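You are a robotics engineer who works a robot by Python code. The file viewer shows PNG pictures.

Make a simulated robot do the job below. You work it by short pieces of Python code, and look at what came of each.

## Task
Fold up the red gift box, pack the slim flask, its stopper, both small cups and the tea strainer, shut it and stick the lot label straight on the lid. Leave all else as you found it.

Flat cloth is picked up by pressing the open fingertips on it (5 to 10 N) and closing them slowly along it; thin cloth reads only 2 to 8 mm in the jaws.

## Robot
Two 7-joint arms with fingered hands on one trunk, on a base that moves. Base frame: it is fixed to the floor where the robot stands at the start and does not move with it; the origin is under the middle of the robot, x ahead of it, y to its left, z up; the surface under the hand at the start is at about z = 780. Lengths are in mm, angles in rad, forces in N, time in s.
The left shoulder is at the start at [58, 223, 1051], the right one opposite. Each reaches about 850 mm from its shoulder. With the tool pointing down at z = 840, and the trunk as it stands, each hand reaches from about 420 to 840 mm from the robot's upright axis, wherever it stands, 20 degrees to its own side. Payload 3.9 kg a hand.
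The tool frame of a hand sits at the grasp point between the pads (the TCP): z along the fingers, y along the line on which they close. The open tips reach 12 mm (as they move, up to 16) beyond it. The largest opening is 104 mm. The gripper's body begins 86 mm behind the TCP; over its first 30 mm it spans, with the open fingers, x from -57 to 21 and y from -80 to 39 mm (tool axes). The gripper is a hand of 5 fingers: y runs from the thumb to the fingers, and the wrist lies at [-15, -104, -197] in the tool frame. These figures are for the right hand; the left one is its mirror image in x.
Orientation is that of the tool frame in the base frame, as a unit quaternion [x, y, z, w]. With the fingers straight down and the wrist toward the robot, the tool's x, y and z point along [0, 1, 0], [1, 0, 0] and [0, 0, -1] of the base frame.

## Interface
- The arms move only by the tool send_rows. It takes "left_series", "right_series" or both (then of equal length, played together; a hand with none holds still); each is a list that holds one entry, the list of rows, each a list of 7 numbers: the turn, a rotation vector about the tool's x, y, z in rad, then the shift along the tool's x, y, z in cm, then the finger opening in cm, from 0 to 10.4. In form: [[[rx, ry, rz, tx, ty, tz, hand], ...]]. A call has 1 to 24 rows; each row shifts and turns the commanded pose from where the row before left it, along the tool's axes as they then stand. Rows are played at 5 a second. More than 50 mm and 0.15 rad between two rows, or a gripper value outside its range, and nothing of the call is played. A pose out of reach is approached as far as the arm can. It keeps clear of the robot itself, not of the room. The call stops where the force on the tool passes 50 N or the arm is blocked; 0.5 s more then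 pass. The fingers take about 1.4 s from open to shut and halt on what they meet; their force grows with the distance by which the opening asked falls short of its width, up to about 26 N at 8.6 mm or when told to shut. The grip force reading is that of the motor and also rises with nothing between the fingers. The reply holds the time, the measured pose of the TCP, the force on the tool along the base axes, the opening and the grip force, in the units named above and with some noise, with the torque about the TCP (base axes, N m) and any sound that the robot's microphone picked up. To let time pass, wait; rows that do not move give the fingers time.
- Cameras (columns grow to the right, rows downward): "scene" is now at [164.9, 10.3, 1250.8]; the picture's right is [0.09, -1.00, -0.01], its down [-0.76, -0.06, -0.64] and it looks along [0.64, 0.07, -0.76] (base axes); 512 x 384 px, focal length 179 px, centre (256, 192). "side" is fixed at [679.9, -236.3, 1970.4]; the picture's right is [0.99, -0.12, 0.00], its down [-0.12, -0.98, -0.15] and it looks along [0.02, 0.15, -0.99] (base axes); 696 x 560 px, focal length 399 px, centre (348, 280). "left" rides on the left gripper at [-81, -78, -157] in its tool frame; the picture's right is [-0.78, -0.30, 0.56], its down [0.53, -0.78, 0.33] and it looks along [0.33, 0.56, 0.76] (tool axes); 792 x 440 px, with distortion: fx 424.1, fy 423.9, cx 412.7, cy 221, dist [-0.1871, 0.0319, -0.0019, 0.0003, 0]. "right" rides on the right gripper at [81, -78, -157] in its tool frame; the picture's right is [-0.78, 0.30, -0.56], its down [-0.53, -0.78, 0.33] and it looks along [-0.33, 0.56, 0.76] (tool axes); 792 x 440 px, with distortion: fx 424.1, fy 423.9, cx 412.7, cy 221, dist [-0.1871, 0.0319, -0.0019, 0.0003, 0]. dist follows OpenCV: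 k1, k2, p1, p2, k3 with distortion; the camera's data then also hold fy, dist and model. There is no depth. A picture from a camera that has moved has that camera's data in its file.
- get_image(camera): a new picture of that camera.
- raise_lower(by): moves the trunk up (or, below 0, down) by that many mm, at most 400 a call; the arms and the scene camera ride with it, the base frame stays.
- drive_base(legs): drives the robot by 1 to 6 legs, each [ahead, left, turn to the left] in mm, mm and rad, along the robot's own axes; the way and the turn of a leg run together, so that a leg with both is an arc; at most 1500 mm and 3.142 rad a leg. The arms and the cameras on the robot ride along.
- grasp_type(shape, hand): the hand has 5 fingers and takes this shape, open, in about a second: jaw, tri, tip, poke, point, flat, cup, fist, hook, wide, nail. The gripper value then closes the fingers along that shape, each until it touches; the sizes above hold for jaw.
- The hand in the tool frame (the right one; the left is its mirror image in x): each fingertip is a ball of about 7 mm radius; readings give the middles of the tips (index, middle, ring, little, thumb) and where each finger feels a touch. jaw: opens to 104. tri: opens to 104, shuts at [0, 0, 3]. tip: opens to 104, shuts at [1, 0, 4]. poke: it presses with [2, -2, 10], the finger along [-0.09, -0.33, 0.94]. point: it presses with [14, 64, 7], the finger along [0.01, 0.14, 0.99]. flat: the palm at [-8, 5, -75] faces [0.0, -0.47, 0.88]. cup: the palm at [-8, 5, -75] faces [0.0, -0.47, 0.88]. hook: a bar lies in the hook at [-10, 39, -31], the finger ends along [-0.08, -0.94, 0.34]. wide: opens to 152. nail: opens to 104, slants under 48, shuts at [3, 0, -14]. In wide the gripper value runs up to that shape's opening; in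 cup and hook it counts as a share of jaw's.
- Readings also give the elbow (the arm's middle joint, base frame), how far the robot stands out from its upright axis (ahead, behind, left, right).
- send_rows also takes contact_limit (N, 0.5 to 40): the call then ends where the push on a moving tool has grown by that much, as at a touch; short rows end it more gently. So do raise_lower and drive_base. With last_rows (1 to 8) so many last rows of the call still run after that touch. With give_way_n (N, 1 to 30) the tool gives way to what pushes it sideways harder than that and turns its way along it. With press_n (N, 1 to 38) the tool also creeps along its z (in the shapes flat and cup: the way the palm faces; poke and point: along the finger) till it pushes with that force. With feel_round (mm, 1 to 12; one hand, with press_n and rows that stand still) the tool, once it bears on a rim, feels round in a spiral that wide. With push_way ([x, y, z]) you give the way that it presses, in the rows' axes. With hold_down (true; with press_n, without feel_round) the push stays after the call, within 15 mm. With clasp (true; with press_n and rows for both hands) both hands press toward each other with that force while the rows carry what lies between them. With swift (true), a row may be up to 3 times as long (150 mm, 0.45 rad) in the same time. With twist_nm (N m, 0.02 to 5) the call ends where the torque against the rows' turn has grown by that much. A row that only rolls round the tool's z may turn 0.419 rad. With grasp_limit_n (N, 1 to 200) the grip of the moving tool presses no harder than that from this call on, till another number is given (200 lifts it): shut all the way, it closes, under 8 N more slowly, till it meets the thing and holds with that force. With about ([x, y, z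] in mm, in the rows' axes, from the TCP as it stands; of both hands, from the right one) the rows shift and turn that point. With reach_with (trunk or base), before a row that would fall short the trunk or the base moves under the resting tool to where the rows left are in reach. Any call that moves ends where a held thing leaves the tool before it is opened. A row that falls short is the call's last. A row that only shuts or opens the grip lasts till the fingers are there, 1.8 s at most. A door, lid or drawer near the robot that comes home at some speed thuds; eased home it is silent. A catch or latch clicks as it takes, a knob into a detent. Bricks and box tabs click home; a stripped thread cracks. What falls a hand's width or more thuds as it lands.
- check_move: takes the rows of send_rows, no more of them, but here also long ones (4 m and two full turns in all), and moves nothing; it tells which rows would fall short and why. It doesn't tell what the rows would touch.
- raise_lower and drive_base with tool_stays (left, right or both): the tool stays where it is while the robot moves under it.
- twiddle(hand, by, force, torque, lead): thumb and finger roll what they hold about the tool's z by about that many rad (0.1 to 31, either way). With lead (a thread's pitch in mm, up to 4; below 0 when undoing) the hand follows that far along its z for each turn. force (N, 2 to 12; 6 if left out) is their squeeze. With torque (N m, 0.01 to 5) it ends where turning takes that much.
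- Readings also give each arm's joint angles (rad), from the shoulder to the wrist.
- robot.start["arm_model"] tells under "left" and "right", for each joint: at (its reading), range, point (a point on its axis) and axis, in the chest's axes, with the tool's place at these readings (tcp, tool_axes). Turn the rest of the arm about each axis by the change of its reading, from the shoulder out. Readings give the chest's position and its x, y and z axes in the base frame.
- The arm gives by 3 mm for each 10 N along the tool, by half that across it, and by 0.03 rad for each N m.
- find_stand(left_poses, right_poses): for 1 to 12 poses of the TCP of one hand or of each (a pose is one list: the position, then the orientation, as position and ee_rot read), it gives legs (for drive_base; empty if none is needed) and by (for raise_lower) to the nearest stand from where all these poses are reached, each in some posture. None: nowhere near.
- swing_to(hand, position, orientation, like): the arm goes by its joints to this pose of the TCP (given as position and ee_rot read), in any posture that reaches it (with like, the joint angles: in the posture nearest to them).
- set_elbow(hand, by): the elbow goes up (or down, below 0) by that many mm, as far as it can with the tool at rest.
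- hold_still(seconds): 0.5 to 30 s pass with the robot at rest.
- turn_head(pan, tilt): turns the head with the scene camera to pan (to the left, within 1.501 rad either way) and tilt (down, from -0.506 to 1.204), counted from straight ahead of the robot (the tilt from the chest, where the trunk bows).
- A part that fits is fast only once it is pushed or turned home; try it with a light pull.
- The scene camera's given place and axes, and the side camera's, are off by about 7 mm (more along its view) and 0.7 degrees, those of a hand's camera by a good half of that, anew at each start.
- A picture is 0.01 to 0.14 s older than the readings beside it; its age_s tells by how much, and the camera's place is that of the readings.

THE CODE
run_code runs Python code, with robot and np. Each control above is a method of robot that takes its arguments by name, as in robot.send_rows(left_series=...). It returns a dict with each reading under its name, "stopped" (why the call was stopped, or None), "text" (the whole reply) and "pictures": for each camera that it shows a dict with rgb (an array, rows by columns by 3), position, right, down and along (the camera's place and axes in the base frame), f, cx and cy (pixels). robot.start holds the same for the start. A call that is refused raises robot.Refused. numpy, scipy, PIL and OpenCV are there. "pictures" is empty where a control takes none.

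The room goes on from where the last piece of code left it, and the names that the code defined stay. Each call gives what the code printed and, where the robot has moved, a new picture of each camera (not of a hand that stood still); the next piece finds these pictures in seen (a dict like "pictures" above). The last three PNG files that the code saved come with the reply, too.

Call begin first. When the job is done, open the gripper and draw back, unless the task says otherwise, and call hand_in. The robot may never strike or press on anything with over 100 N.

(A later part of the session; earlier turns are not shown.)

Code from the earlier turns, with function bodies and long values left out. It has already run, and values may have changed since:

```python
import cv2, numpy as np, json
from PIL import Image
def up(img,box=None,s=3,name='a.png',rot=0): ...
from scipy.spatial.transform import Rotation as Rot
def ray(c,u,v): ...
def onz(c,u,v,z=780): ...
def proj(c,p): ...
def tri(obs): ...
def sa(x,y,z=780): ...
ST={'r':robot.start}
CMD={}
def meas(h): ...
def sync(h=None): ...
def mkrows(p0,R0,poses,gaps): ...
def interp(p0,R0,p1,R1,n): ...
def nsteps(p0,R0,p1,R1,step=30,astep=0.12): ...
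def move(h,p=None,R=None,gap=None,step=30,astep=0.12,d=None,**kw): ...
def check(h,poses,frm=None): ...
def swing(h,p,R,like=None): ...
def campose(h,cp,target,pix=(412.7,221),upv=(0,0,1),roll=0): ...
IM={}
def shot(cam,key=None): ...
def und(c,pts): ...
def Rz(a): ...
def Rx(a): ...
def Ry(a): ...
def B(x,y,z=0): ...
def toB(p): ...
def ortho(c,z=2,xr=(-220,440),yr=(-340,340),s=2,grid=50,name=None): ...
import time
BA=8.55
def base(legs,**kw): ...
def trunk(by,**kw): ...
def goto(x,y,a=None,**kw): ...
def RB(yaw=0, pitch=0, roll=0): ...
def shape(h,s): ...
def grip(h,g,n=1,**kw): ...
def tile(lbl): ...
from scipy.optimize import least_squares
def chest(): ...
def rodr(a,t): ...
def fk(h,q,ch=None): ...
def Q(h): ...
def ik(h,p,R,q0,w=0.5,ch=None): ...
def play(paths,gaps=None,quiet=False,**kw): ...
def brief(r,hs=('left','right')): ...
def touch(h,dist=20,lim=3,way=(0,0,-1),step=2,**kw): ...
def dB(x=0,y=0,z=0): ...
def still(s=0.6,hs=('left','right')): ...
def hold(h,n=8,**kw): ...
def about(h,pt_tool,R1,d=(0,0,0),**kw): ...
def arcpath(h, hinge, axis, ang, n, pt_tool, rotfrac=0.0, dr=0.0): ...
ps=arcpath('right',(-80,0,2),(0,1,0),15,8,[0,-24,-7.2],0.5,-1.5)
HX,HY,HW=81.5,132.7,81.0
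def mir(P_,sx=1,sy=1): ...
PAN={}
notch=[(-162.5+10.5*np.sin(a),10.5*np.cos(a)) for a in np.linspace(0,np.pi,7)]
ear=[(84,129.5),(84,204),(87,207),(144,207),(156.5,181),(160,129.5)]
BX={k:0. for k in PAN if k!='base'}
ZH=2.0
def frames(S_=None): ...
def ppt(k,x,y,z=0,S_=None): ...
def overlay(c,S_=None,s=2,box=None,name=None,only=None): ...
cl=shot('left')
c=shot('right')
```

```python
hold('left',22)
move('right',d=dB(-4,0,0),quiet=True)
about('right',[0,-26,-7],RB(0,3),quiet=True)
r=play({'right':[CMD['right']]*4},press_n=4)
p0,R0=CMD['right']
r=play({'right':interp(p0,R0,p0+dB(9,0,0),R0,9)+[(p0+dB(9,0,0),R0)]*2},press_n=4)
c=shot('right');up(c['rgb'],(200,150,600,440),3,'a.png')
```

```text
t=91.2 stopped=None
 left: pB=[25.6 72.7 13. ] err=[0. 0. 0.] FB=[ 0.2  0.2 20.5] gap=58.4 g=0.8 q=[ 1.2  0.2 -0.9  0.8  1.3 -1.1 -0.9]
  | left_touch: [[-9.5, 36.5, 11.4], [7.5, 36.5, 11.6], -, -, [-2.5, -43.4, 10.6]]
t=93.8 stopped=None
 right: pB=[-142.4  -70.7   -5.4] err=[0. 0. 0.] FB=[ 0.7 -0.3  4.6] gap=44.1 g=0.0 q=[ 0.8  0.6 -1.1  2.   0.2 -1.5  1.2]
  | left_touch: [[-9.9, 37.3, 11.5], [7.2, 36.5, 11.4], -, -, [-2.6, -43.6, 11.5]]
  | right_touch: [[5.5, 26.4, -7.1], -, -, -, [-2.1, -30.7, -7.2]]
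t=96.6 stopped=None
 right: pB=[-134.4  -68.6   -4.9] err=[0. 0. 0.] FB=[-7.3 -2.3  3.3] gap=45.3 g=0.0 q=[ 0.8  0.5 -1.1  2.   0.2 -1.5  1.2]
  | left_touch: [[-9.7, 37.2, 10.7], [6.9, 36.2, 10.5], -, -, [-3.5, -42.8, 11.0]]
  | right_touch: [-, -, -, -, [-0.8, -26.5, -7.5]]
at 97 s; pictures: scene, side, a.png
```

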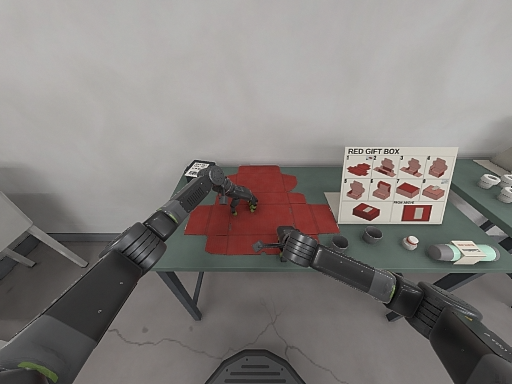

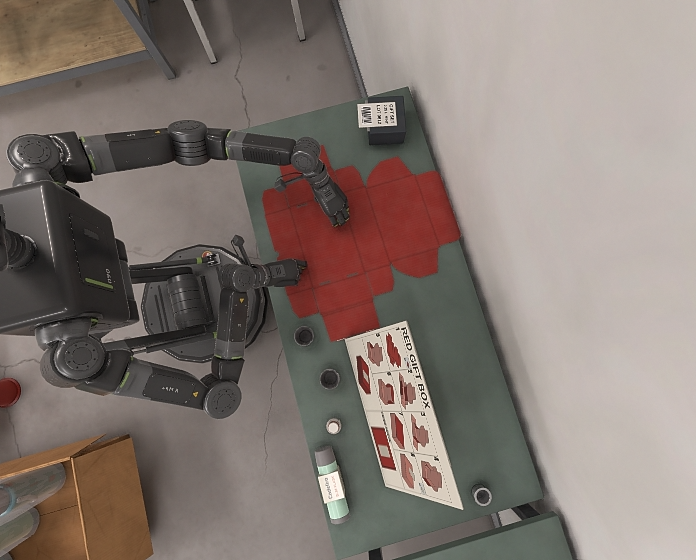

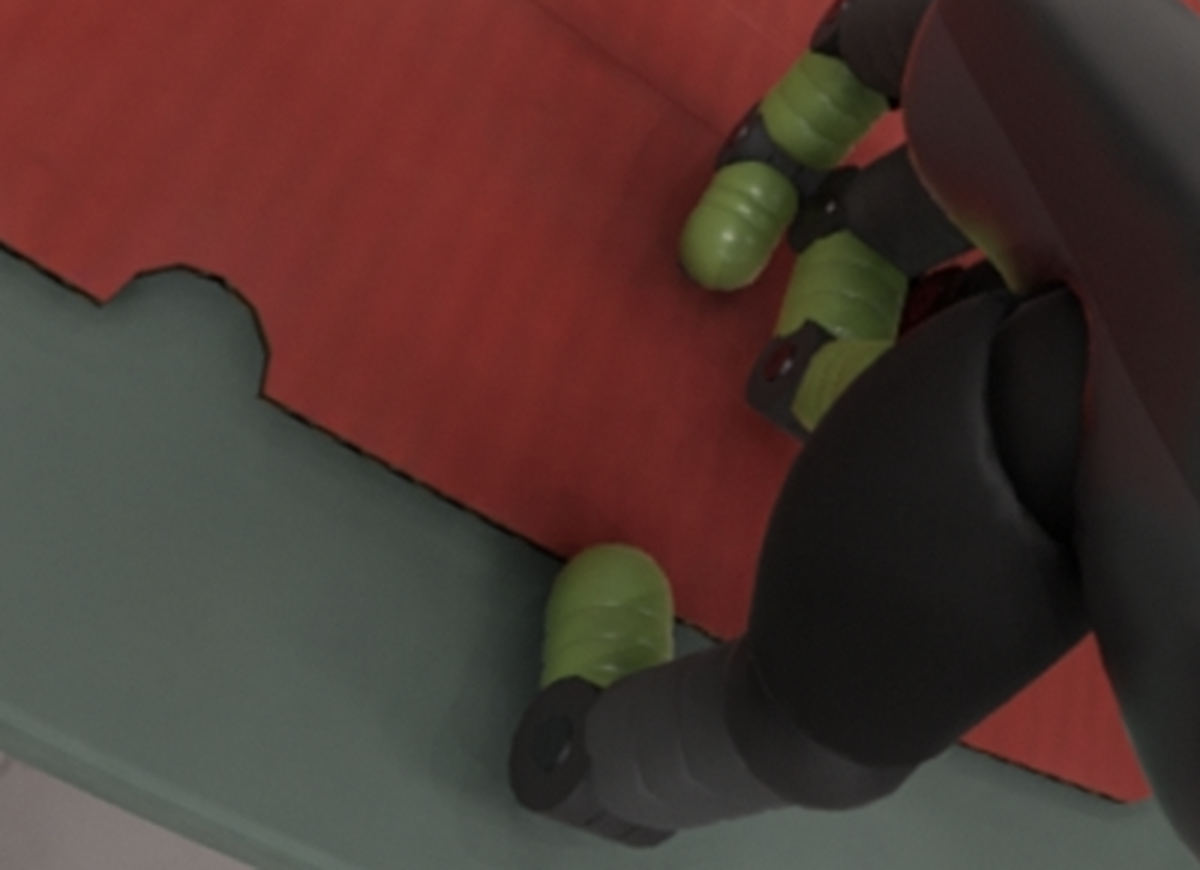

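```python
for k in range(3):
    ps=arcpath('right',(-79.5,0,2),(0,1,0),4,4,[0,-25,-7.2],0.8,-1.0 if k==0 else -0.3)
    r=play({'right':ps+[ps[-1]]*2})
c=shot('right');up(c['rgb'],(200,150,600,440),3,'a.png')
```

```text
t=98.0 stopped=None
 right: pB=[-133.2  -70.4   -3.3] err=[ 0.4 -1.8 -2.5] FB=[-6.4 -1.7  0.3] gap=43.7 g=0.0 q=[ 0.8  0.5 -1.1  1.9  0.3 -1.5  1.1]
  | left_touch: [[-9.2, 37.7, 12.2], [7.2, 35.7, 11.1], -, -, [-2.7, -42.5, 11.3]]
  | right_touch: [[5.4, 26.1, -6.2], -, -, -, [-1.3, -24.9, -7.2]]
t=99.3 stopped=None
 right: pB=[-134.7  -71.5    0.1] err=[-1.4 -2.9 -3.2] FB=[-6.  -2.2  0.2] gap=44.1 g=0.0 q=[ 0.8  0.5 -1.1  1.9  0.4 -1.5  1.1]
  | left_touch: [[-9.0, 38.2, 11.3], [6.7, 35.5, 11.3], -, -, [-3.0, -42.5, 11.5]]
  | right_touch: [[5.6, 26.4, -6.6], -, -, -, [-1.8, -22.9, -7.5]]
t=100.6 stopped=None
 right: pB=[-130.9  -68.5    5.8] err=[ 1.7  0.1 -1.5] FB=[0.6 0.1 0.3] gap=44.1 g=0.1 q=[ 0.9  0.5 -1.1  1.9  0.5 -1.6  1.1]
  | left_touch: [[-9.1, 38.4, 11.1], [7.7, 35.8, 11.4], -, -, [-2.6, -42.5, 10.9]]
at 101 s; pictures: scene, right, side, a.png
```

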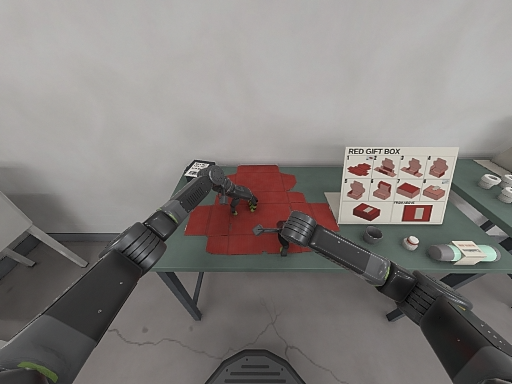

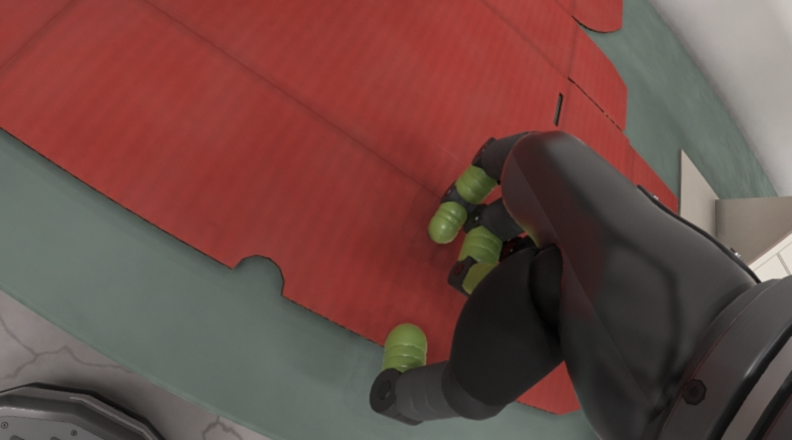

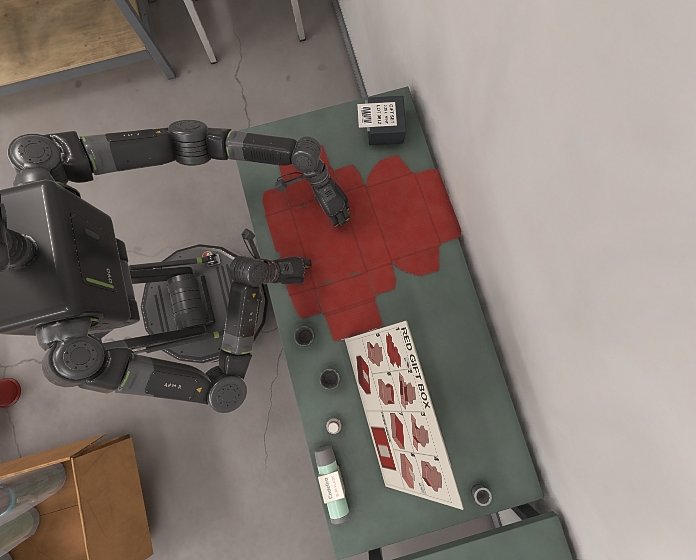

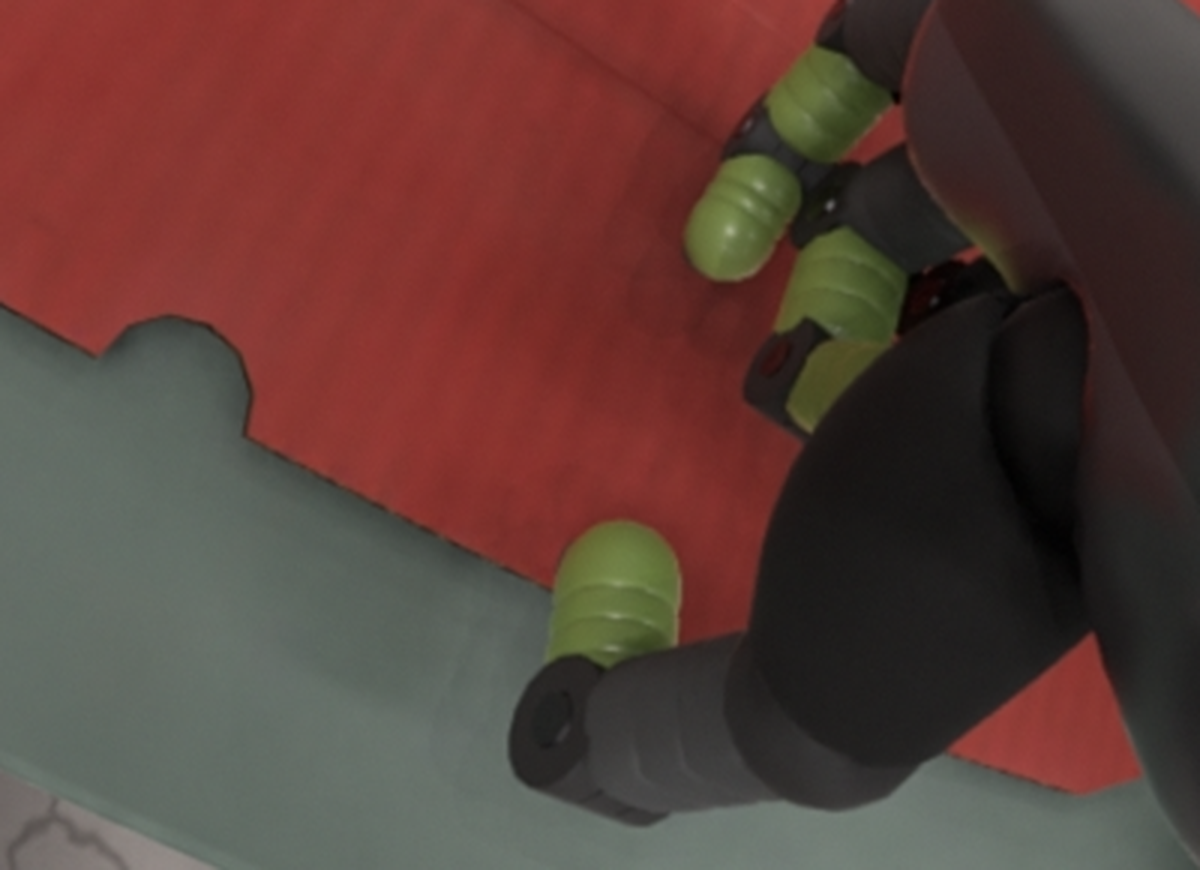

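```python
def move2(L=None,Rr=None,step=30,astep=0.12,gaps=None,**kw):
    T={h:v for h,v in (('left',L),('right',Rr)) if v is not None}
    T={h:(np.array(v[0],float) if v[0] is not None else CMD[h][0], v[1] if v[1] is not None else CMD[h][1]) for h,v in T.items()}
    n=max(nsteps(*CMD[h],*T[h],step,astep) for h in T)
    return play({h:interp(*CMD[h],*T[h],n) for h in T},gaps,**kw)
sync()
move2((CMD['left'][0]+[0,0,50],None),(CMD['right'][0]+dB(-5,0,50),None),step=12,quiet=True)
CAL={'left':[],'right':[]}
for (x,y,z,yaw,pit,rol) in [(-60,130,60,20,0,0),(-40,130,70,70,10,0),(-100,130,150,45,0,0),(-60,140,220,10,0,0),(-60,130,120,30,0,20),(-120,140,70,40,30,-10),(-150,130,230,45,10,0)]:
    move2((B(x,y,z),RB(-yaw,pit,-rol)),(B(x,-y,z),RB(yaw,pit,rol)),quiet=True)
    robot.hold_still(seconds=0.6)
    for h in CAL: CAL[h].append(shot(h))
Image.fromarray(cv2.resize(np.vstack([np.hstack([a['rgb'],b['rgb']]) for a,b in zip(CAL['left'],CAL['right'])]),None,fx=.5,fy=.5,interpolation=cv2.INTER_AREA)).save('a.png')
```

```text
at 120 s; pictures: scene, right, left, side, a.png
```

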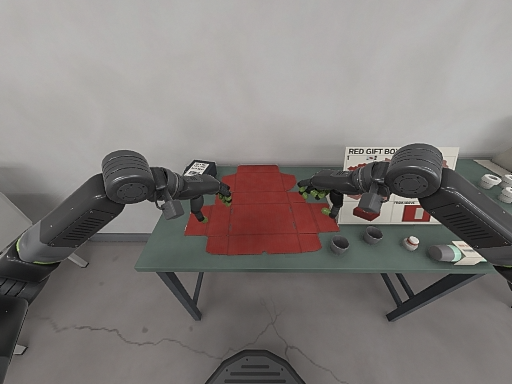

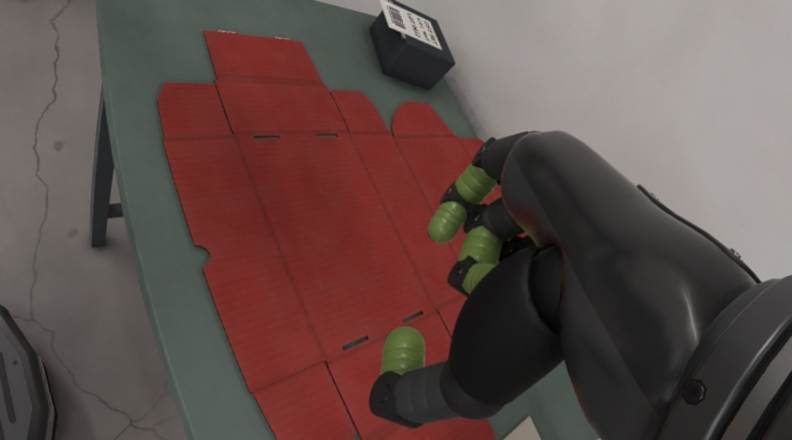

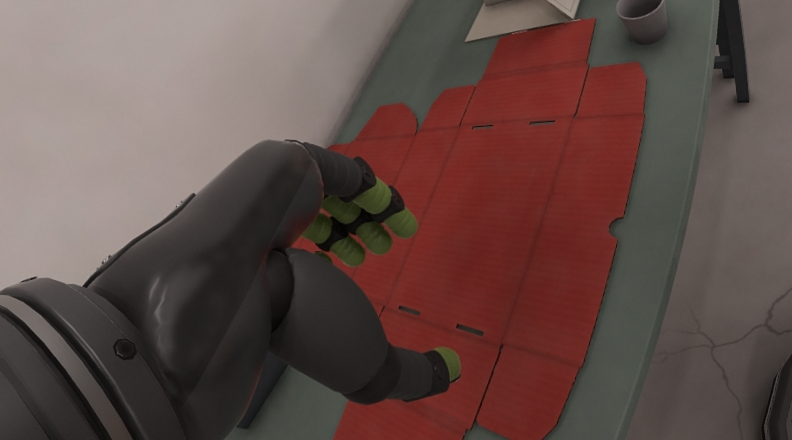

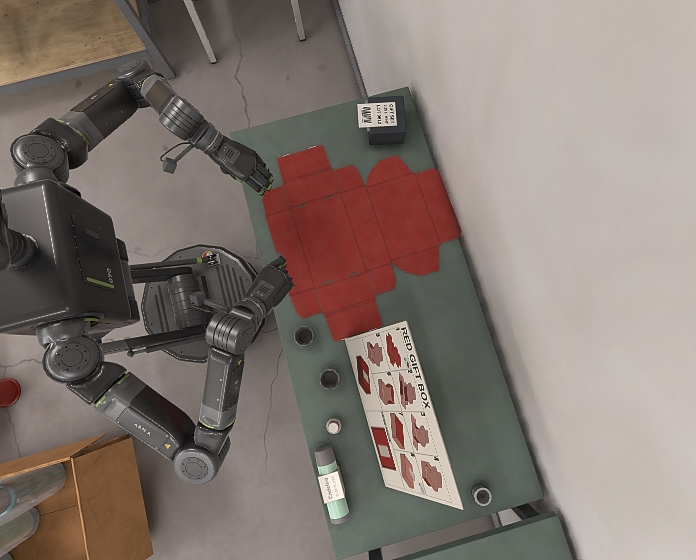

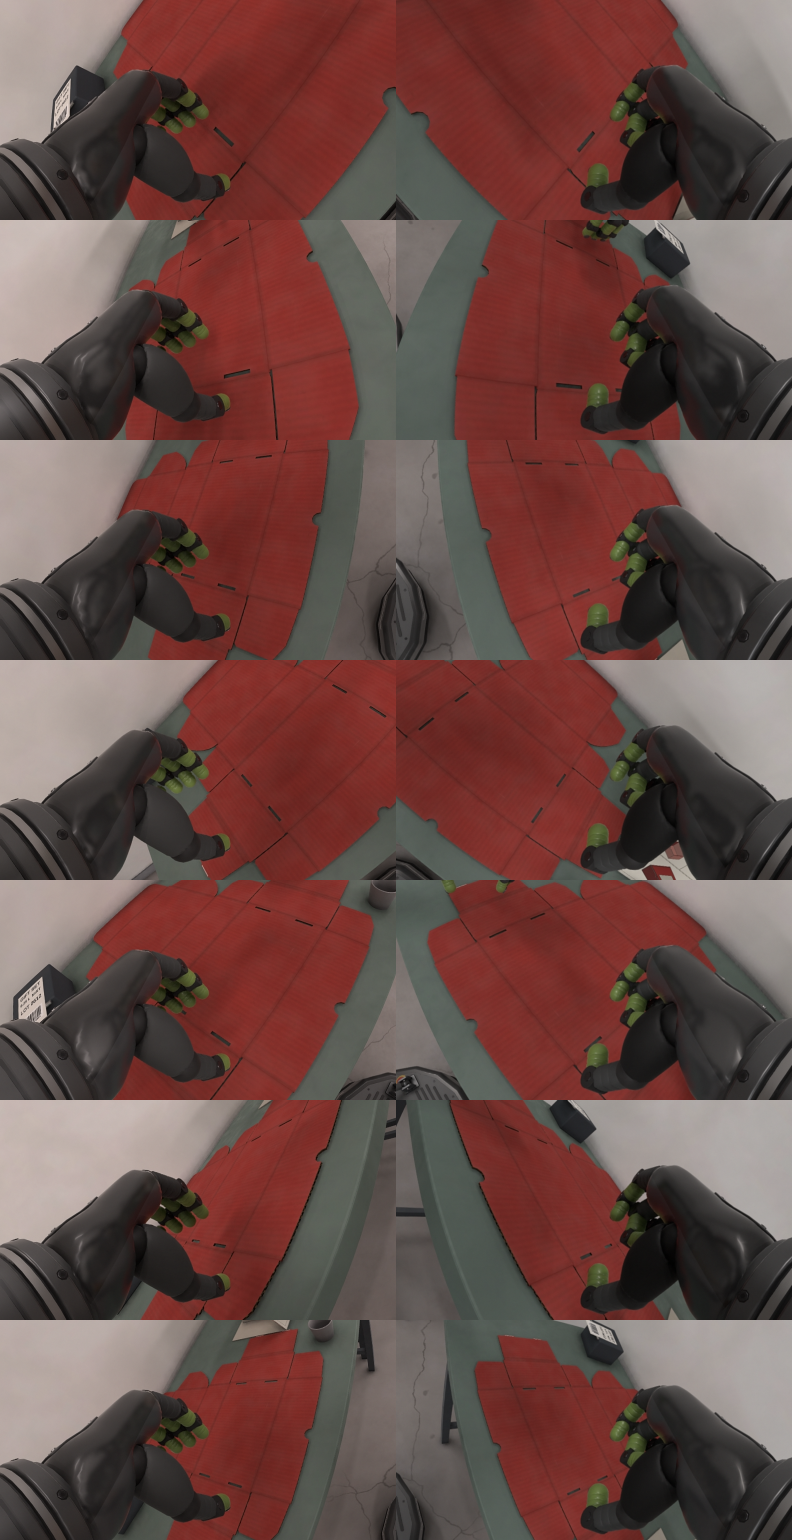

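```python
from scipy.ndimage import map_coordinates
CORR={k:np.zeros(6) for k in ['left','right','side','scene']}
for h in CAL:
    for c in CAL[h]: c['name']=h
def fix(c,corr=None):
    raw=c.get('raw') or {k:np.array(c[k]) for k in ('position','right','down','along')}
    e=CORR[c['name']] if corr is None else corr
    M=np.stack([raw['right'],raw['down'],raw['along']],1);M2=M@Rot.from_rotvec(np.radians(e[3:])).as_matrix()
    d=dict(c);d.update(raw=raw,position=raw['position']+M@e[:3],right=M2[:,0],down=M2[:,1],along=M2[:,2]);return d
def shot(cam,key=None):
    c=robot.get_image(camera=cam)['pictures'][cam];c['name']=cam;c=fix(c)
    if key: IM[key]=c
    return c
def mksamples():
    out={}
    from matplotlib.path import Path
    return out
def inpoly(pl,p): return cv2.pointPolygonTest(np.array(pl,'f4'),(float(p[0]),float(p[1])),False)>0
SMP={}
def build_samples():
    for k,(par,hp,ax,pl) in PAN.items():
        pts=[];pl_=np.array(pl,float)
        for a,b in zip(pl_,np.roll(pl_,-1,0)):
            L_=np.linalg.norm(b-a);t=(b-a)/L_;n=np.array([t[1],-t[0]])
            if inpoly(pl,(a+b)/2+n*.3): n=-n
            m=max(1,int(L_/7))
            for s in (np.arange(m)+.5)/m: pts.append([*(a+(b-a)*s),*t,*n])
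        if k=='base':
            for sx in (1,-1):
                for sy in (1,-1):
                    for x in (33,43,53):
                        pts.append([sx*x,sy*124.6,1,0,0,sy]);pts.append([sx*x,sy*129,1,0,0,-sy])
        SMP[k]=np.array(pts)
build_samples()
def sig(c):
    if 'sig' not in c:
        f=cv2.GaussianBlur(c['rgb'].astype('f4'),(0,0),0.7);R_,G_,B_=f[...,0],f[...,1],f[...,2]
        c['sig']=(R_-G_);c['red']=((R_>1.5*G_)&(R_>40)).astype('f4')
        c['bg']=(((G_-R_>3)&(G_<1.5*B_)&(G_>45))|((G_>105)&(G_<1.4*B_))).astype('f4')
    return c
TH=1.3
def matches(c,S_,win,panels=None):
    sig(c);T=frames(S_);out=[];Hh,Ww=c['sig'].shape
    for k,s in SMP.items():
        if panels and k not in panels: continue
        R,t=T[k];z=np.sign((c['position']-t)@R[:,2])*TH
        L_=np.c_[s[:,:2],np.full(len(s),z)];W=L_@R.T+t
        q=W-c['position'];Z=q@c['along'];ok=(Z>20)&(np.linalg.norm(q,axis=1)<Z*1.85)
        if ok.sum()<2: continue
        u=proj(c,W);tt=proj(c,W+s[:,2:4]@R[:,:2].T)-u;nn=proj(c,W+s[:,4:6]@R[:,:2].T)-u
        n=np.c_[tt[:,1],-tt[:,0]];n/=np.linalg.norm(n,axis=1)[:,None]+1e-9;n*=np.sign((n*nn).sum(1))[:,None]
        d=np.arange(-win-4,win+6.01,.5);UV=u[:,None]+n[:,None]*d[None,:,None]
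        ok&=(UV[...,0].min(1)>0)&(UV[...,0].max(1)<Ww-1)&(UV[...,1].min(1)>0)&(UV[...,1].max(1)<Hh-1)
        for i in np.where(ok)[0]:
            co=[UV[i,:,1],UV[i,:,0]];red=map_coordinates(c['red'],co,order=1)>.5;j=np.where(red[:-1]&~red[1:])[0];j=j[(j>=6)&(j<len(d)-11)]
            if not len(j): continue
            j=j[np.argmin(abs(d[j]))]
            if not red[j-5:j].all() or map_coordinates(c['bg'],co,order=1)[j+2:j+12].max()<.5: continue
            sg=map_coordinates(c['sig'],co,order=1)[j-6:j+8];half=(sg[0]+max(sg[-1],-5))/2;m=np.where(sg<half)[0]
            if not len(m) or m[0]==0: continue
            m=m[0];dd=d[j-6+m-1]+.5*(sg[m-1]-half)/(sg[m-1]-sg[m]);out.append((k,L_[i],u[i]+n[i]*dd,n[i]))
    by={}
    for k,l,uv,n in out: by.setdefault(k,[]).append(np.r_[l,uv,n])
    return {k:np.array(v) for k,v in by.items()}
def fit(cs,keys,S_=None,wins=(14,8,4,3),cal=(),panels=None,prior=0.02,verbose=True):
    S_=dict(S_ or BX);cr={k:CORR[k].copy() for k in CORR};x0=np.array([S_[k] for k in keys],float)
    for c in cs: sig(c)
    def unpack(x):
        s=dict(S_);s.update(zip(keys,x));q=dict(cr)
        for i,h in enumerate(cal): q[h]=x[len(keys)+6*i:len(keys)+6*i+6]
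        return s,q
    x=np.r_[x0,*[cr[h] for h in cal]] if cal else x0.copy()
    for w in wins:
        s,q=unpack(x);M=[matches(fix(c,q[c['name']]),s,w if 'dist' in c else max(2,w/2.5),panels) for c in cs]
        def res(x):
            s,q=unpack(x);T=frames(s);r=[prior*(x[:len(keys)]-x0)]
            for h in cal: r.append(q[h]*np.array([.3,.3,.3,3,3,3]))
            for c,m in zip(cs,M):
                if not m: continue
                cc=fix(c,q[c['name']]);W=np.vstack([v[:,:3]@T[k][0].T+T[k][1] for k,v in m.items()]);V=np.vstack(list(m.values()))
                r.append(((proj(cc,W).reshape(-1,2)-V[:,3:5])*V[:,5:7]).sum(1))
            return np.concatenate(r)
        sol=least_squares(res,x,loss='cauchy',f_scale=max(1,w/4),max_nfev=15);x=sol.x
    s,q=unpack(x)
    if verbose:
        cnt={}
        for m in M:
            for k,v in m.items(): cnt[k]=cnt.get(k,0)+len(v)
        print('fit',{k:round(float(s[k]),1) for k in keys},'med',np.median(abs(sol.fun)).round(2),cnt,{h:q[h] for h in cal})
    return s,q
BX.update(a=2,x=3)
cs=CAL['left']+CAL['right']
t0=time.time();s,q=fit(cs,['x','y','a','F'],wins=(20,12,6))
s,q=fit(cs,['x','y','a','F','z'],s,wins=(10,6,4,3),cal=('left','right'));print(time.time()-t0)
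```

```text
fit {'x': 5.2, 'y': 0.1, 'a': 2.2, 'F': -1.0} med 1.15 {'lid': 40, 'T': 232, 'dL': 147, 'F': 370, 'K': 5, 'eFL': 62, 'eKL': 83, 'eKR': 86, 'SR': 13, 'tR': 10, 'iR': 87, 'dR': 143, 'SL': 19, 'tL': 15, 'iL': 105, 'eFR': 66} {}
fit {'x': 3.4, 'y': -2.2, 'a': 2.2, 'F': -0.4, 'z': -0.7} med 0.36 {'F': 412, 'T': 244, 'iL': 114, 'dL': 150, 'eFL': 74, 'eKL': 88, 'eKR': 90, 'SR': 12, 'tR': 11, 'iR': 90, 'dR': 151, 'lid': 29, 'eFR': 76, 'SL': 14, 'tL': 11, 'K': 1} {'left': array([ 2.01,  3.2 , -6.15, -0.1 , -0.09,  0.52]), 'right': array([ 0.77,  4.09, -0.  ,  0.1 , -0.07, -0.07])}
10.66075086593628
at 120 s; pictures: none, as the robot has not moved
```

```python
s['z']=-0.2
CORR.update(q)
s,q=fit(cs,['x','y','a','F'],s,wins=(4,3),cal=('left','right'));CORR.update(q);BX.update(s)
ST['r']=robot.hold_still(seconds=0.5)
sd=[shot('side') for _ in range(2)];sc=[shot('scene') for _ in range(2)]
s,q=fit(sd+sc,[],BX,wins=(14,8,5),cal=('side','scene'));CORR.update(q)
ims=[]
for h in ['left','right']:
    c=shot(h);im=overlay(c,s=2);p_,R_=meas(h)
    for t in ST['r'][h+'_fingertips']:
        w=p_+R_@np.array(t);u=proj(c,w);rad=7.5*424/((w-c['position'])@c['along'])
        cv2.circle(im,(int(u[0]*2+.5),int(u[1]*2+.5)),int(rad*2),(255,255,255),1)
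    ims.append(im[:,300:1500] if h=='left' else im[:,100:1300])
Image.fromarray(np.vstack(ims)).save('a.png')
```

```text
fit {'x': 3.6, 'y': -2.1, 'a': 2.2, 'F': -0.6} med 0.37 {'F': 413, 'T': 243, 'iL': 115, 'dL': 150, 'eFL': 75, 'eKL': 89, 'eKR': 90, 'SR': 14, 'tR': 11, 'iR': 92, 'dR': 151, 'lid': 28, 'eFR': 76, 'tL': 12, 'SL': 13, 'K': 1} {'left': array([ 1.59,  3.19, -6.38, -0.08, -0.08,  0.53]), 'right': array([ 1.22,  4.02, -0.33,  0.11, -0.07, -0.06])}
fit {} med 0.14 {'F': 123, 'lid': 10, 'T': 191, 'eFL': 70, 'eKL': 44, 'tL': 8, 'iL': 146, 'dL': 82, 'eFR': 74, 'eKR': 55, 'tR': 6, 'iR': 152, 'dR': 98, 'K': 5, 'SL': 4, 'SR': 2} {'side': array([-3.33,  0.6 ,  2.09,  0.28, -0.24,  0.25]), 'scene': array([-1.59, -0.93, -3.39, -0.3 ,  0.34, -0.17])}
at 120 s; pictures: scene, side, a.png
```

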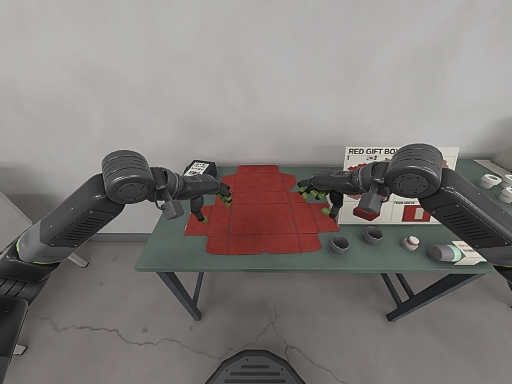

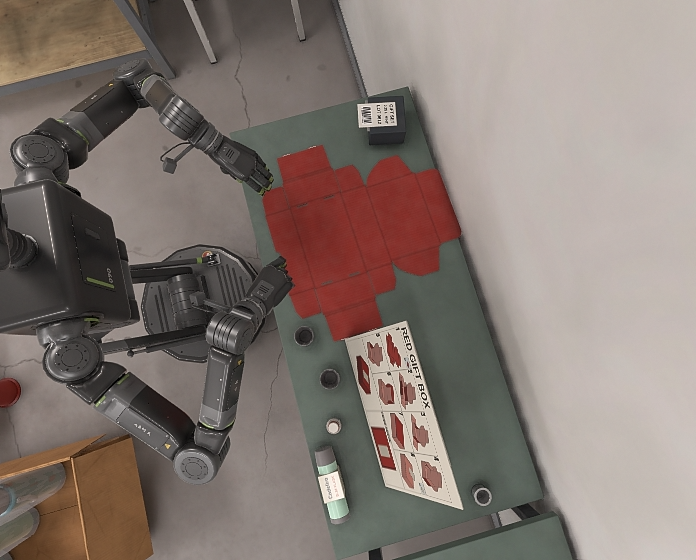

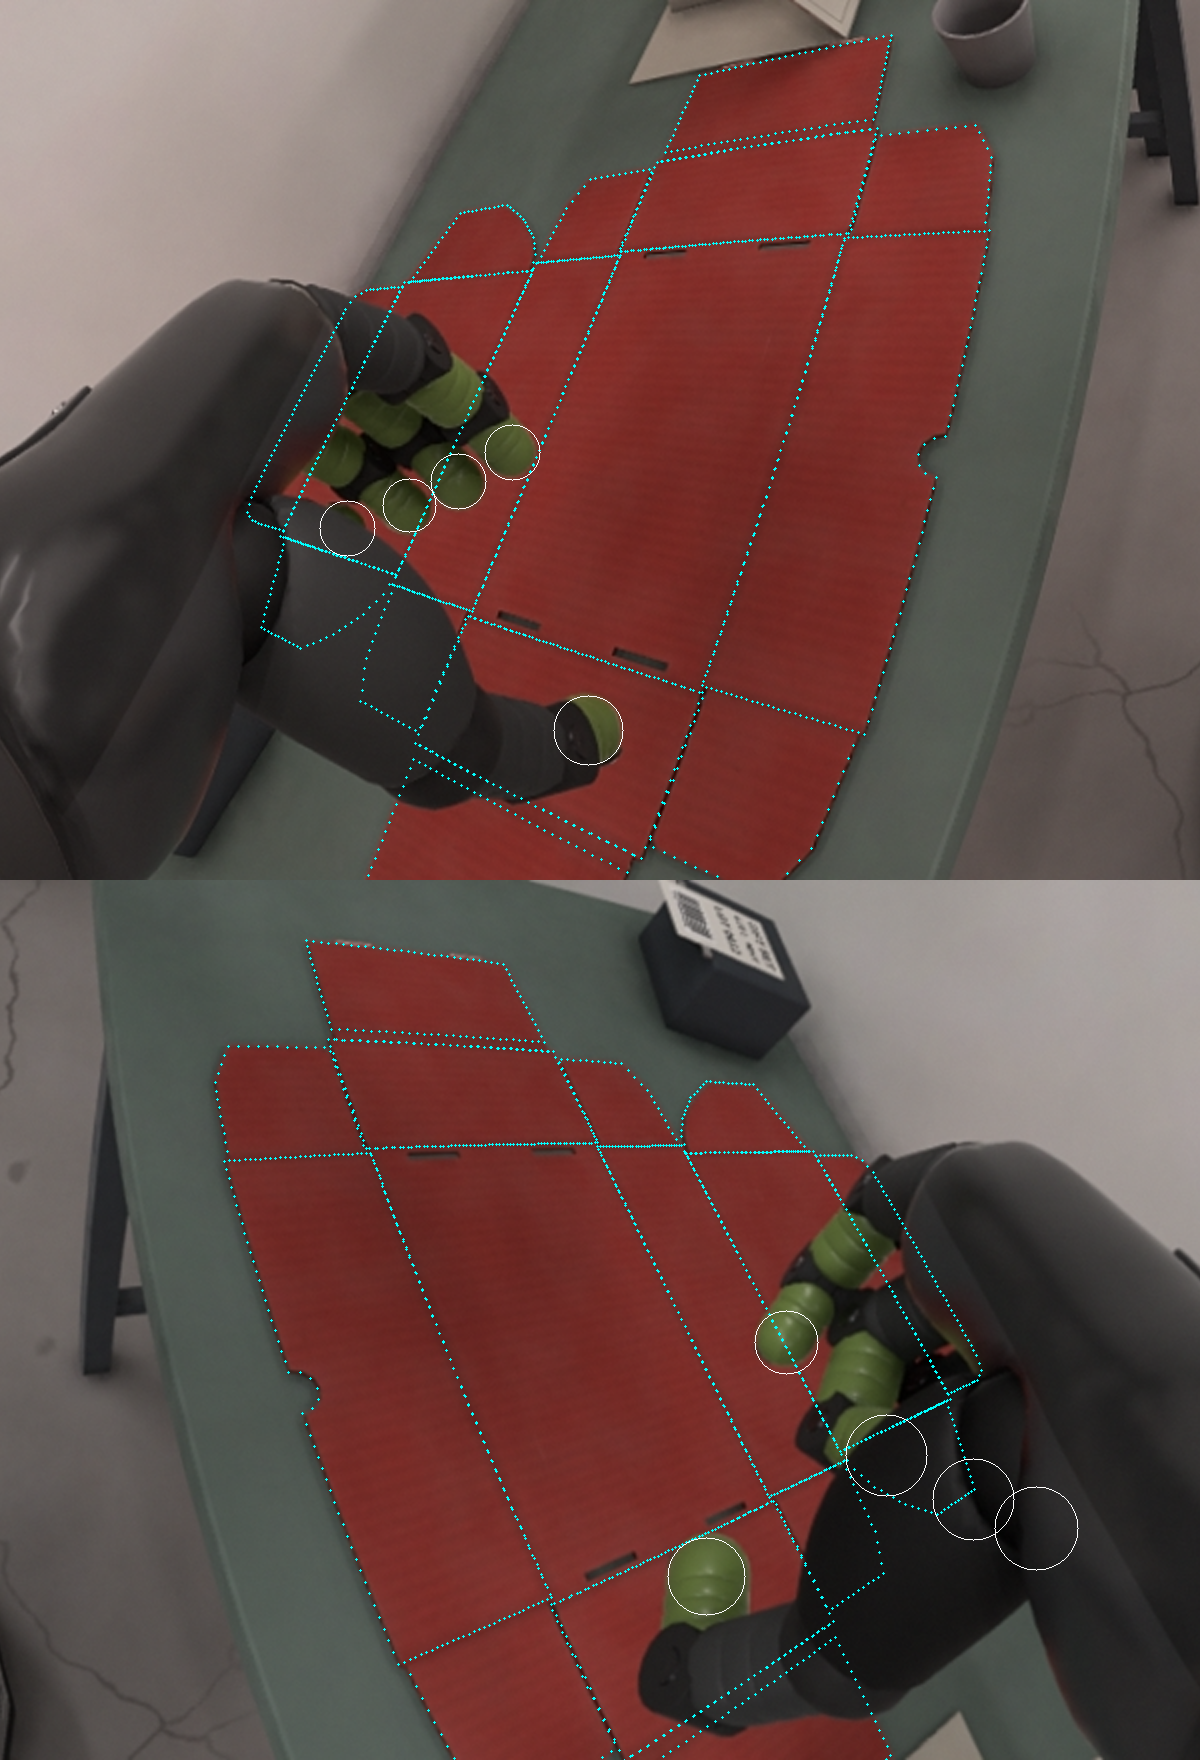

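```python
def BB(x,y,z=0): return B(BX['x'],BX['y'],0)+Rz(BA+BX['a'])@np.array([x,y,z],float)
def toBB(p): return Rz(BA+BX['a']).T@(np.array(p,float)-B(BX['x'],BX['y'],0))
def RBB(yaw=0,pitch=0,roll=0): return RB(yaw+BX['a'],pitch,roll)
def look(keys,cams=('left','right','side','scene'),show=None,**kw):
    cs=[shot(k) for k in cams];s,_=fit(cs,keys,**kw);BX.update(s)
    for k,c in zip(cams,cs): IM[k]=c
    if show: showov(show)
    return cs
def showov(names,s=1.3):
    ims=[]
    for k in names:
        c=IM[k]
        if k=='side': im=overlay(c,s=3,box=(230,110,470,360))
        elif k=='scene': im=overlay(c,s=4,box=(160,110,360,280))
        else: im=overlay(c,s=s)
        ims.append(im)
    W=max(i.shape[1] for i in ims);Image.fromarray(np.vstack([np.pad(i,((0,0),(0,W-i.shape[1]),(0,0))) for i in ims])).save('a.png')
move('left',BB(20,55,100),RBB(-80),gap=9.0,quiet=True)
move('left',BB(20,55,22),quiet=True)
touch('left',14,3,quiet=True)
r=play({'left':[CMD['left']]*4},press_n=12)
loc=toBB(CMD['left'][0]);BX.update(x=-14,y=20,a=0)
p0,R0=CMD['left'];r=play({'left':interp(p0,R0,BB(*loc),RBB(-80),10)},press_n=12)
look(['x','y','a']);
```

```text
t=124.3 stopped=stopped in row 2 (left hand): the force on the tool changed by as much as was asked; the commanded pose now lies on the row's line, as far along as the tool got
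 left: pB=[20.8 52.9 15. ] err=[0. 0. 0.] FB=[-1.5  1.7  4.4] gap=89.6 g=0.1 q=[ 1.2  0.1 -0.9  0.7  1.4 -1.2 -1.1]
  | left_touch: [-, [10.3, 52.9, 12.3], -, -, -]
  | stopped in row 2 (left hand): the force on the tool changed by as much as was asked; the commanded pose now lies on the row's line, as far along as the tool got
t=125.3 stopped=None
 left: pB=[19.6 53.5 13. ] err=[0. 0. 0.] FB=[-0.7  1.7 11.8] gap=88.2 g=0.0 q=[ 1.2  0.1 -0.9  0.7  1.4 -1.2 -1.1]
  | left_touch: [-, [9.5, 53.2, 11.8], -, -, [-2.8, -56.9, 9.9]]
t=127.8 stopped=None
 left: pB=[ 5.  73.3 14.4] err=[0. 0. 0.] FB=[ 3.1 -0.6 13.2] gap=89.4 g=3.7 q=[ 1.2  0.2 -0.9  0.8  1.4 -1.2 -1. ]
  | left_touch: [[-8.4, 51.7, 10.4], [8.2, 58.0, 12.4], -, -, [0.6, -48.9, 11.7]]
fit {'x': 2.6, 'y': -2.0, 'a': 2.3} med 0.27 {'F': 106, 'eKR': 48, 'SR': 3, 'tR': 5, 'iR': 84, 'dR': 79, 'lid': 8, 'T': 104, 'eFL': 53, 'SL': 2, 'tL': 6, 'iL': 88, 'dL': 54, 'eFR': 43, 'eKL': 16} {}
at 128 s; pictures: scene, left, side
```

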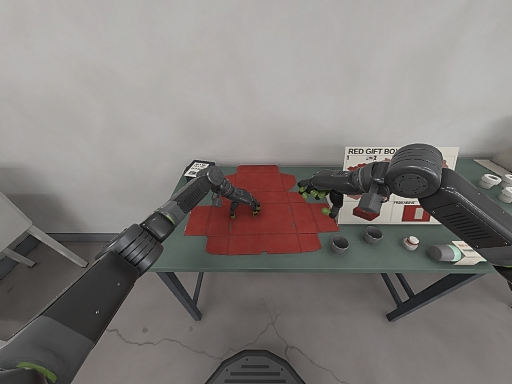

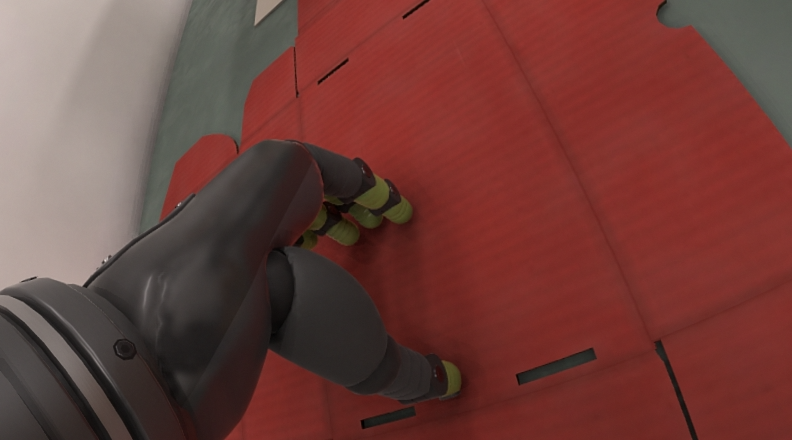

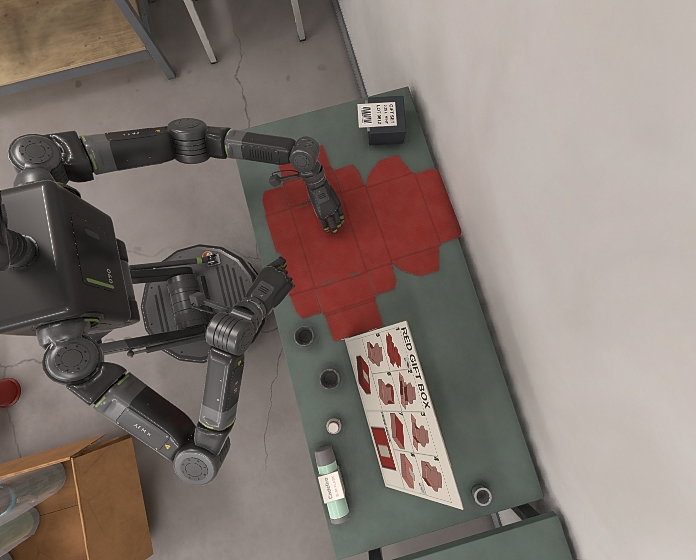

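```python
def at(pt_tool,w,R): return np.array(w,float)-R@np.array(pt_tool,float),R
def mt(h,pt): return np.array(pt,float)*([-1,1,1] if h=='left' else [1,1,1])
FLAT=[0,99,-20]
move('left',d=[0,0,60],quiet=True)
shape('left','flat')
R=RBB(-60,5)
move('left',*at(FLAT,BB(20,10,60),R),quiet=True)
move('left',*at(FLAT,BB(20,10,20),R),quiet=True)
touch('left',16,2,quiet=True)
r=play({'left':[CMD['left']]*4},press_n=8,push_way=list(R.T@[0,0,-1.]));print(r['left_fingertips'])
p0,R0=CMD['left'];r=play({'left':interp(p0,R0,p0+dB(-8,10,0),R0,6)},press_n=8,push_way=list(R.T@[0,0,-1.]))
look(['x','y','a']);
```

```text
t=128.8 stopped=stopped in row 2 (left hand): the held thing left the tool; the commanded pose is now the measured one
 left: pB=[ 4.3 74.4 35.9] err=[0. 0. 0.] FB=[ 0.3 -0.   0.1] gap=88.0 g=0.2 q=[ 1.2  0.2 -0.9  0.9  1.4 -1.3 -1. ]
  | stopped in row 2 (left hand): the held thing left the tool; the commanded pose is now the measured one
t=134.9 stopped=stopped in row 8 (left hand): the force on the tool changed by as much as was asked; the commanded pose now lies on the row's line, as far along as the tool got
 left: pB=[-30.1  91.4 -21.6] err=[0. 0. 0.] FB=[-0.1 -0.9  2.1] gap=96.1 g=0.0 q=[ 0.9  0.4 -0.9  1.3  1.2 -1.  -0.5]
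  | left_touch: [-, [9.9, 106.1, -14.6], -, -, -]
  | stopped in row 8 (left hand): the force on the tool changed by as much as was asked; the commanded pose now lies on the row's line, as far along as the tool got
t=136.2 stopped=None
 left: pB=[-30.7  90.6 -25.4] err=[0. 0. 0.] FB=[0.1 0.6 4.2] gap=96.1 g=0.0 q=[ 0.9  0.4 -0.9  1.3  1.2 -1.  -0.5]
  | left_touch: [-, [11.0, 107.5, -16.9], [32.6, 97.4, -18.4], -, -]
[[-11.6, 96.0, -25.1], [11.2, 107.5, -22.4], [32.8, 96.7, -24.1], [54.6, 72.7, -32.5], [-39.9, 56.7, -47.4]]
t=138.0 stopped=None
 left: pB=[-35.7  99.6 -26.4] err=[0. 0. 0.] FB=[ 2.2 -1.7  7.4] gap=0.1 g=0.1 q=[ 0.8  0.4 -0.9  1.3  1.2 -0.9 -0.5]
  | left_touch: [[-11.3, 96.2, -18.0], [11.5, 107.1, -17.2], [33.1, 97.5, -17.7], -, -]
fit {'x': 1.3, 'y': -0.6, 'a': 2.2} med 0.27 {'F': 107, 'lid': 12, 'T': 135, 'eKR': 31, 'dR': 69, 'eFL': 48, 'eKL': 47, 'SL': 3, 'tL': 5, 'iL': 55, 'dL': 79, 'eFR': 43, 'iR': 78, 'tR': 4, 'K': 1, 'SR': 2} {}
at 138 s; pictures: scene, left, side
```

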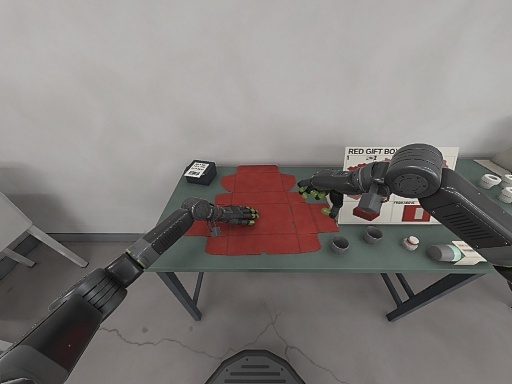

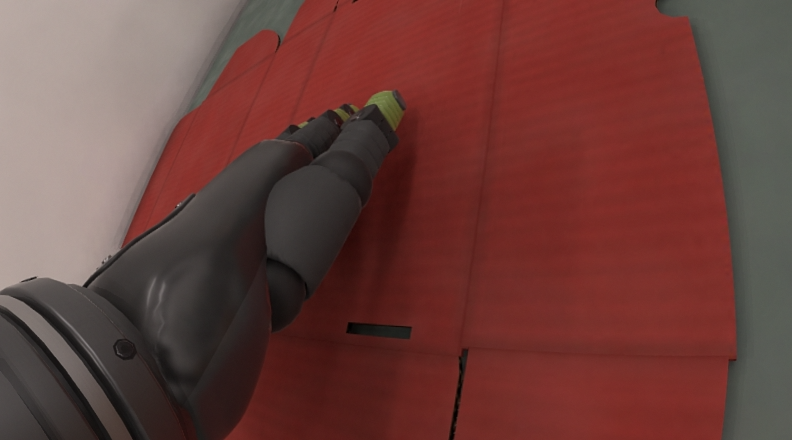

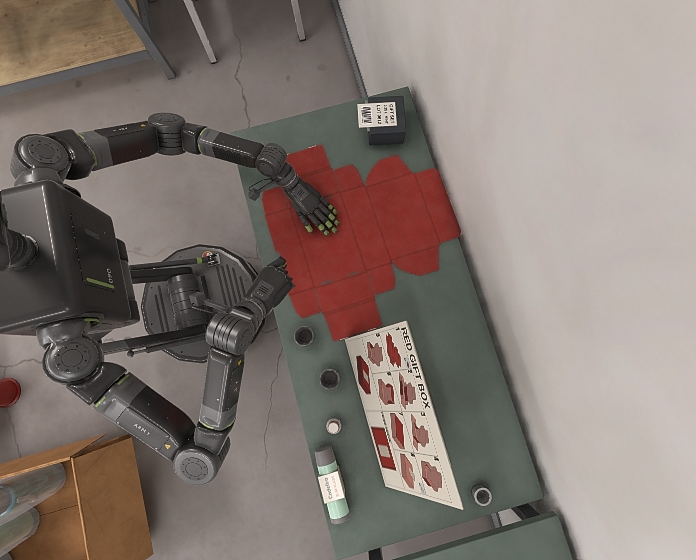

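```python
move('left',d=[0,0,30],quiet=True)
R=RBB(-70,3)
move('left',*at(FLAT,BB(40,-30,40),R),quiet=True)
move('left',*at(FLAT,BB(40,-30,16),R),quiet=True)
touch('left',12,2,quiet=True)
hold('left',14,push_way=list(R.T@[0,0,-1.]))
TN=np.array([-1.5,-24,-7.3])
R=RBB(0,5)
move('right',*at(TN,BB(-171,-40,60),R),quiet=True)
move('right',*at(TN,BB(-171,-40,7),R),quiet=True)
touch('right',12,2,step=1,quiet=True)
def tp(h,pt): p,R=meas(h);return toBB(p+R@np.array(pt,float)).round(1)
print(tp('right',TN))
r=touch('right',16,4,way=(1,0,0),step=1.5);print(tp('right',TN))
```

```text
t=142.2 stopped=stopped in row 3 (left hand): the force on the tool changed by as much as was asked; the commanded pose now lies on the row's line, as far along as the tool got
 left: pB=[  2.9  62.1 -16.9] err=[0. 0. 0.] FB=[-0.5 -0.2  3.7] gap=0.1 g=0.2 q=[ 1.   0.2 -0.9  0.9  1.3 -1.1 -0.8]
  | left_touch: [-, [11.3, 106.8, -15.0], -, -, -]
  | stopped in row 3 (left hand): the force on the tool changed by as much as was asked; the commanded pose now lies on the row's line, as far along as the tool got
t=143.6 stopped=None
 left: pB=[  3.8  61.6 -22.6] err=[0. 0. 0.] FB=[-1.7  2.8  9. ] gap=0.1 g=0.0 q=[ 1.   0.2 -0.9  0.9  1.3 -1.1 -0.8]
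  | left_touch: [-, [10.4, 107.9, -18.3], [32.3, 98.3, -19.3], -, -]
t=149.8 stopped=stopped in row 10 (right hand): the force on the tool changed by as much as was asked; the commanded pose now lies on the row's line, as far along as the tool got
 right: pB=[-144.8  -44.4   -2.7] err=[0. 0. 0.] FB=[ 0.7 -0.2  0. ] gap=43.6 g=0.1 q=[ 0.8  0.5 -1.2  2.   0.2 -1.5  1.2]
  | left_touch: [-, [10.6, 104.6, -14.8], -, -, -]
  | stopped in row 10 (right hand): the force on the tool changed by as much as was asked; the commanded pose now lies on the row's line, as far along as the tool got
[-172.2  -39.7    2.5]
t=152.2 stopped=stopped in row 10 (right hand): the force on the tool changed by as much as was asked; the commanded pose now lies on the row's line, as far along as the tool got
 right: pB=[-135.3  -45.3   -3.8] err=[0. 0. 0.] FB=[-3.6  0.5  0.1] gap=44.3 g=0.0 q=[ 0.8  0.5 -1.2  2.   0.2 -1.5  1.2]
  | left_touch: [-, [11.3, 105.4, -16.0], -, -, -]
  | right_touch: [-, -, -, -, [-1.8, -26.6, -7.4]]
  | stopped in row 10 (right hand): the force on the tool changed by as much as was asked; the commanded pose now lies on the row's line, as far along as the tool got
[-162.8  -41.     1.4]
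at 152 s; pictures: scene, right, left, side
```

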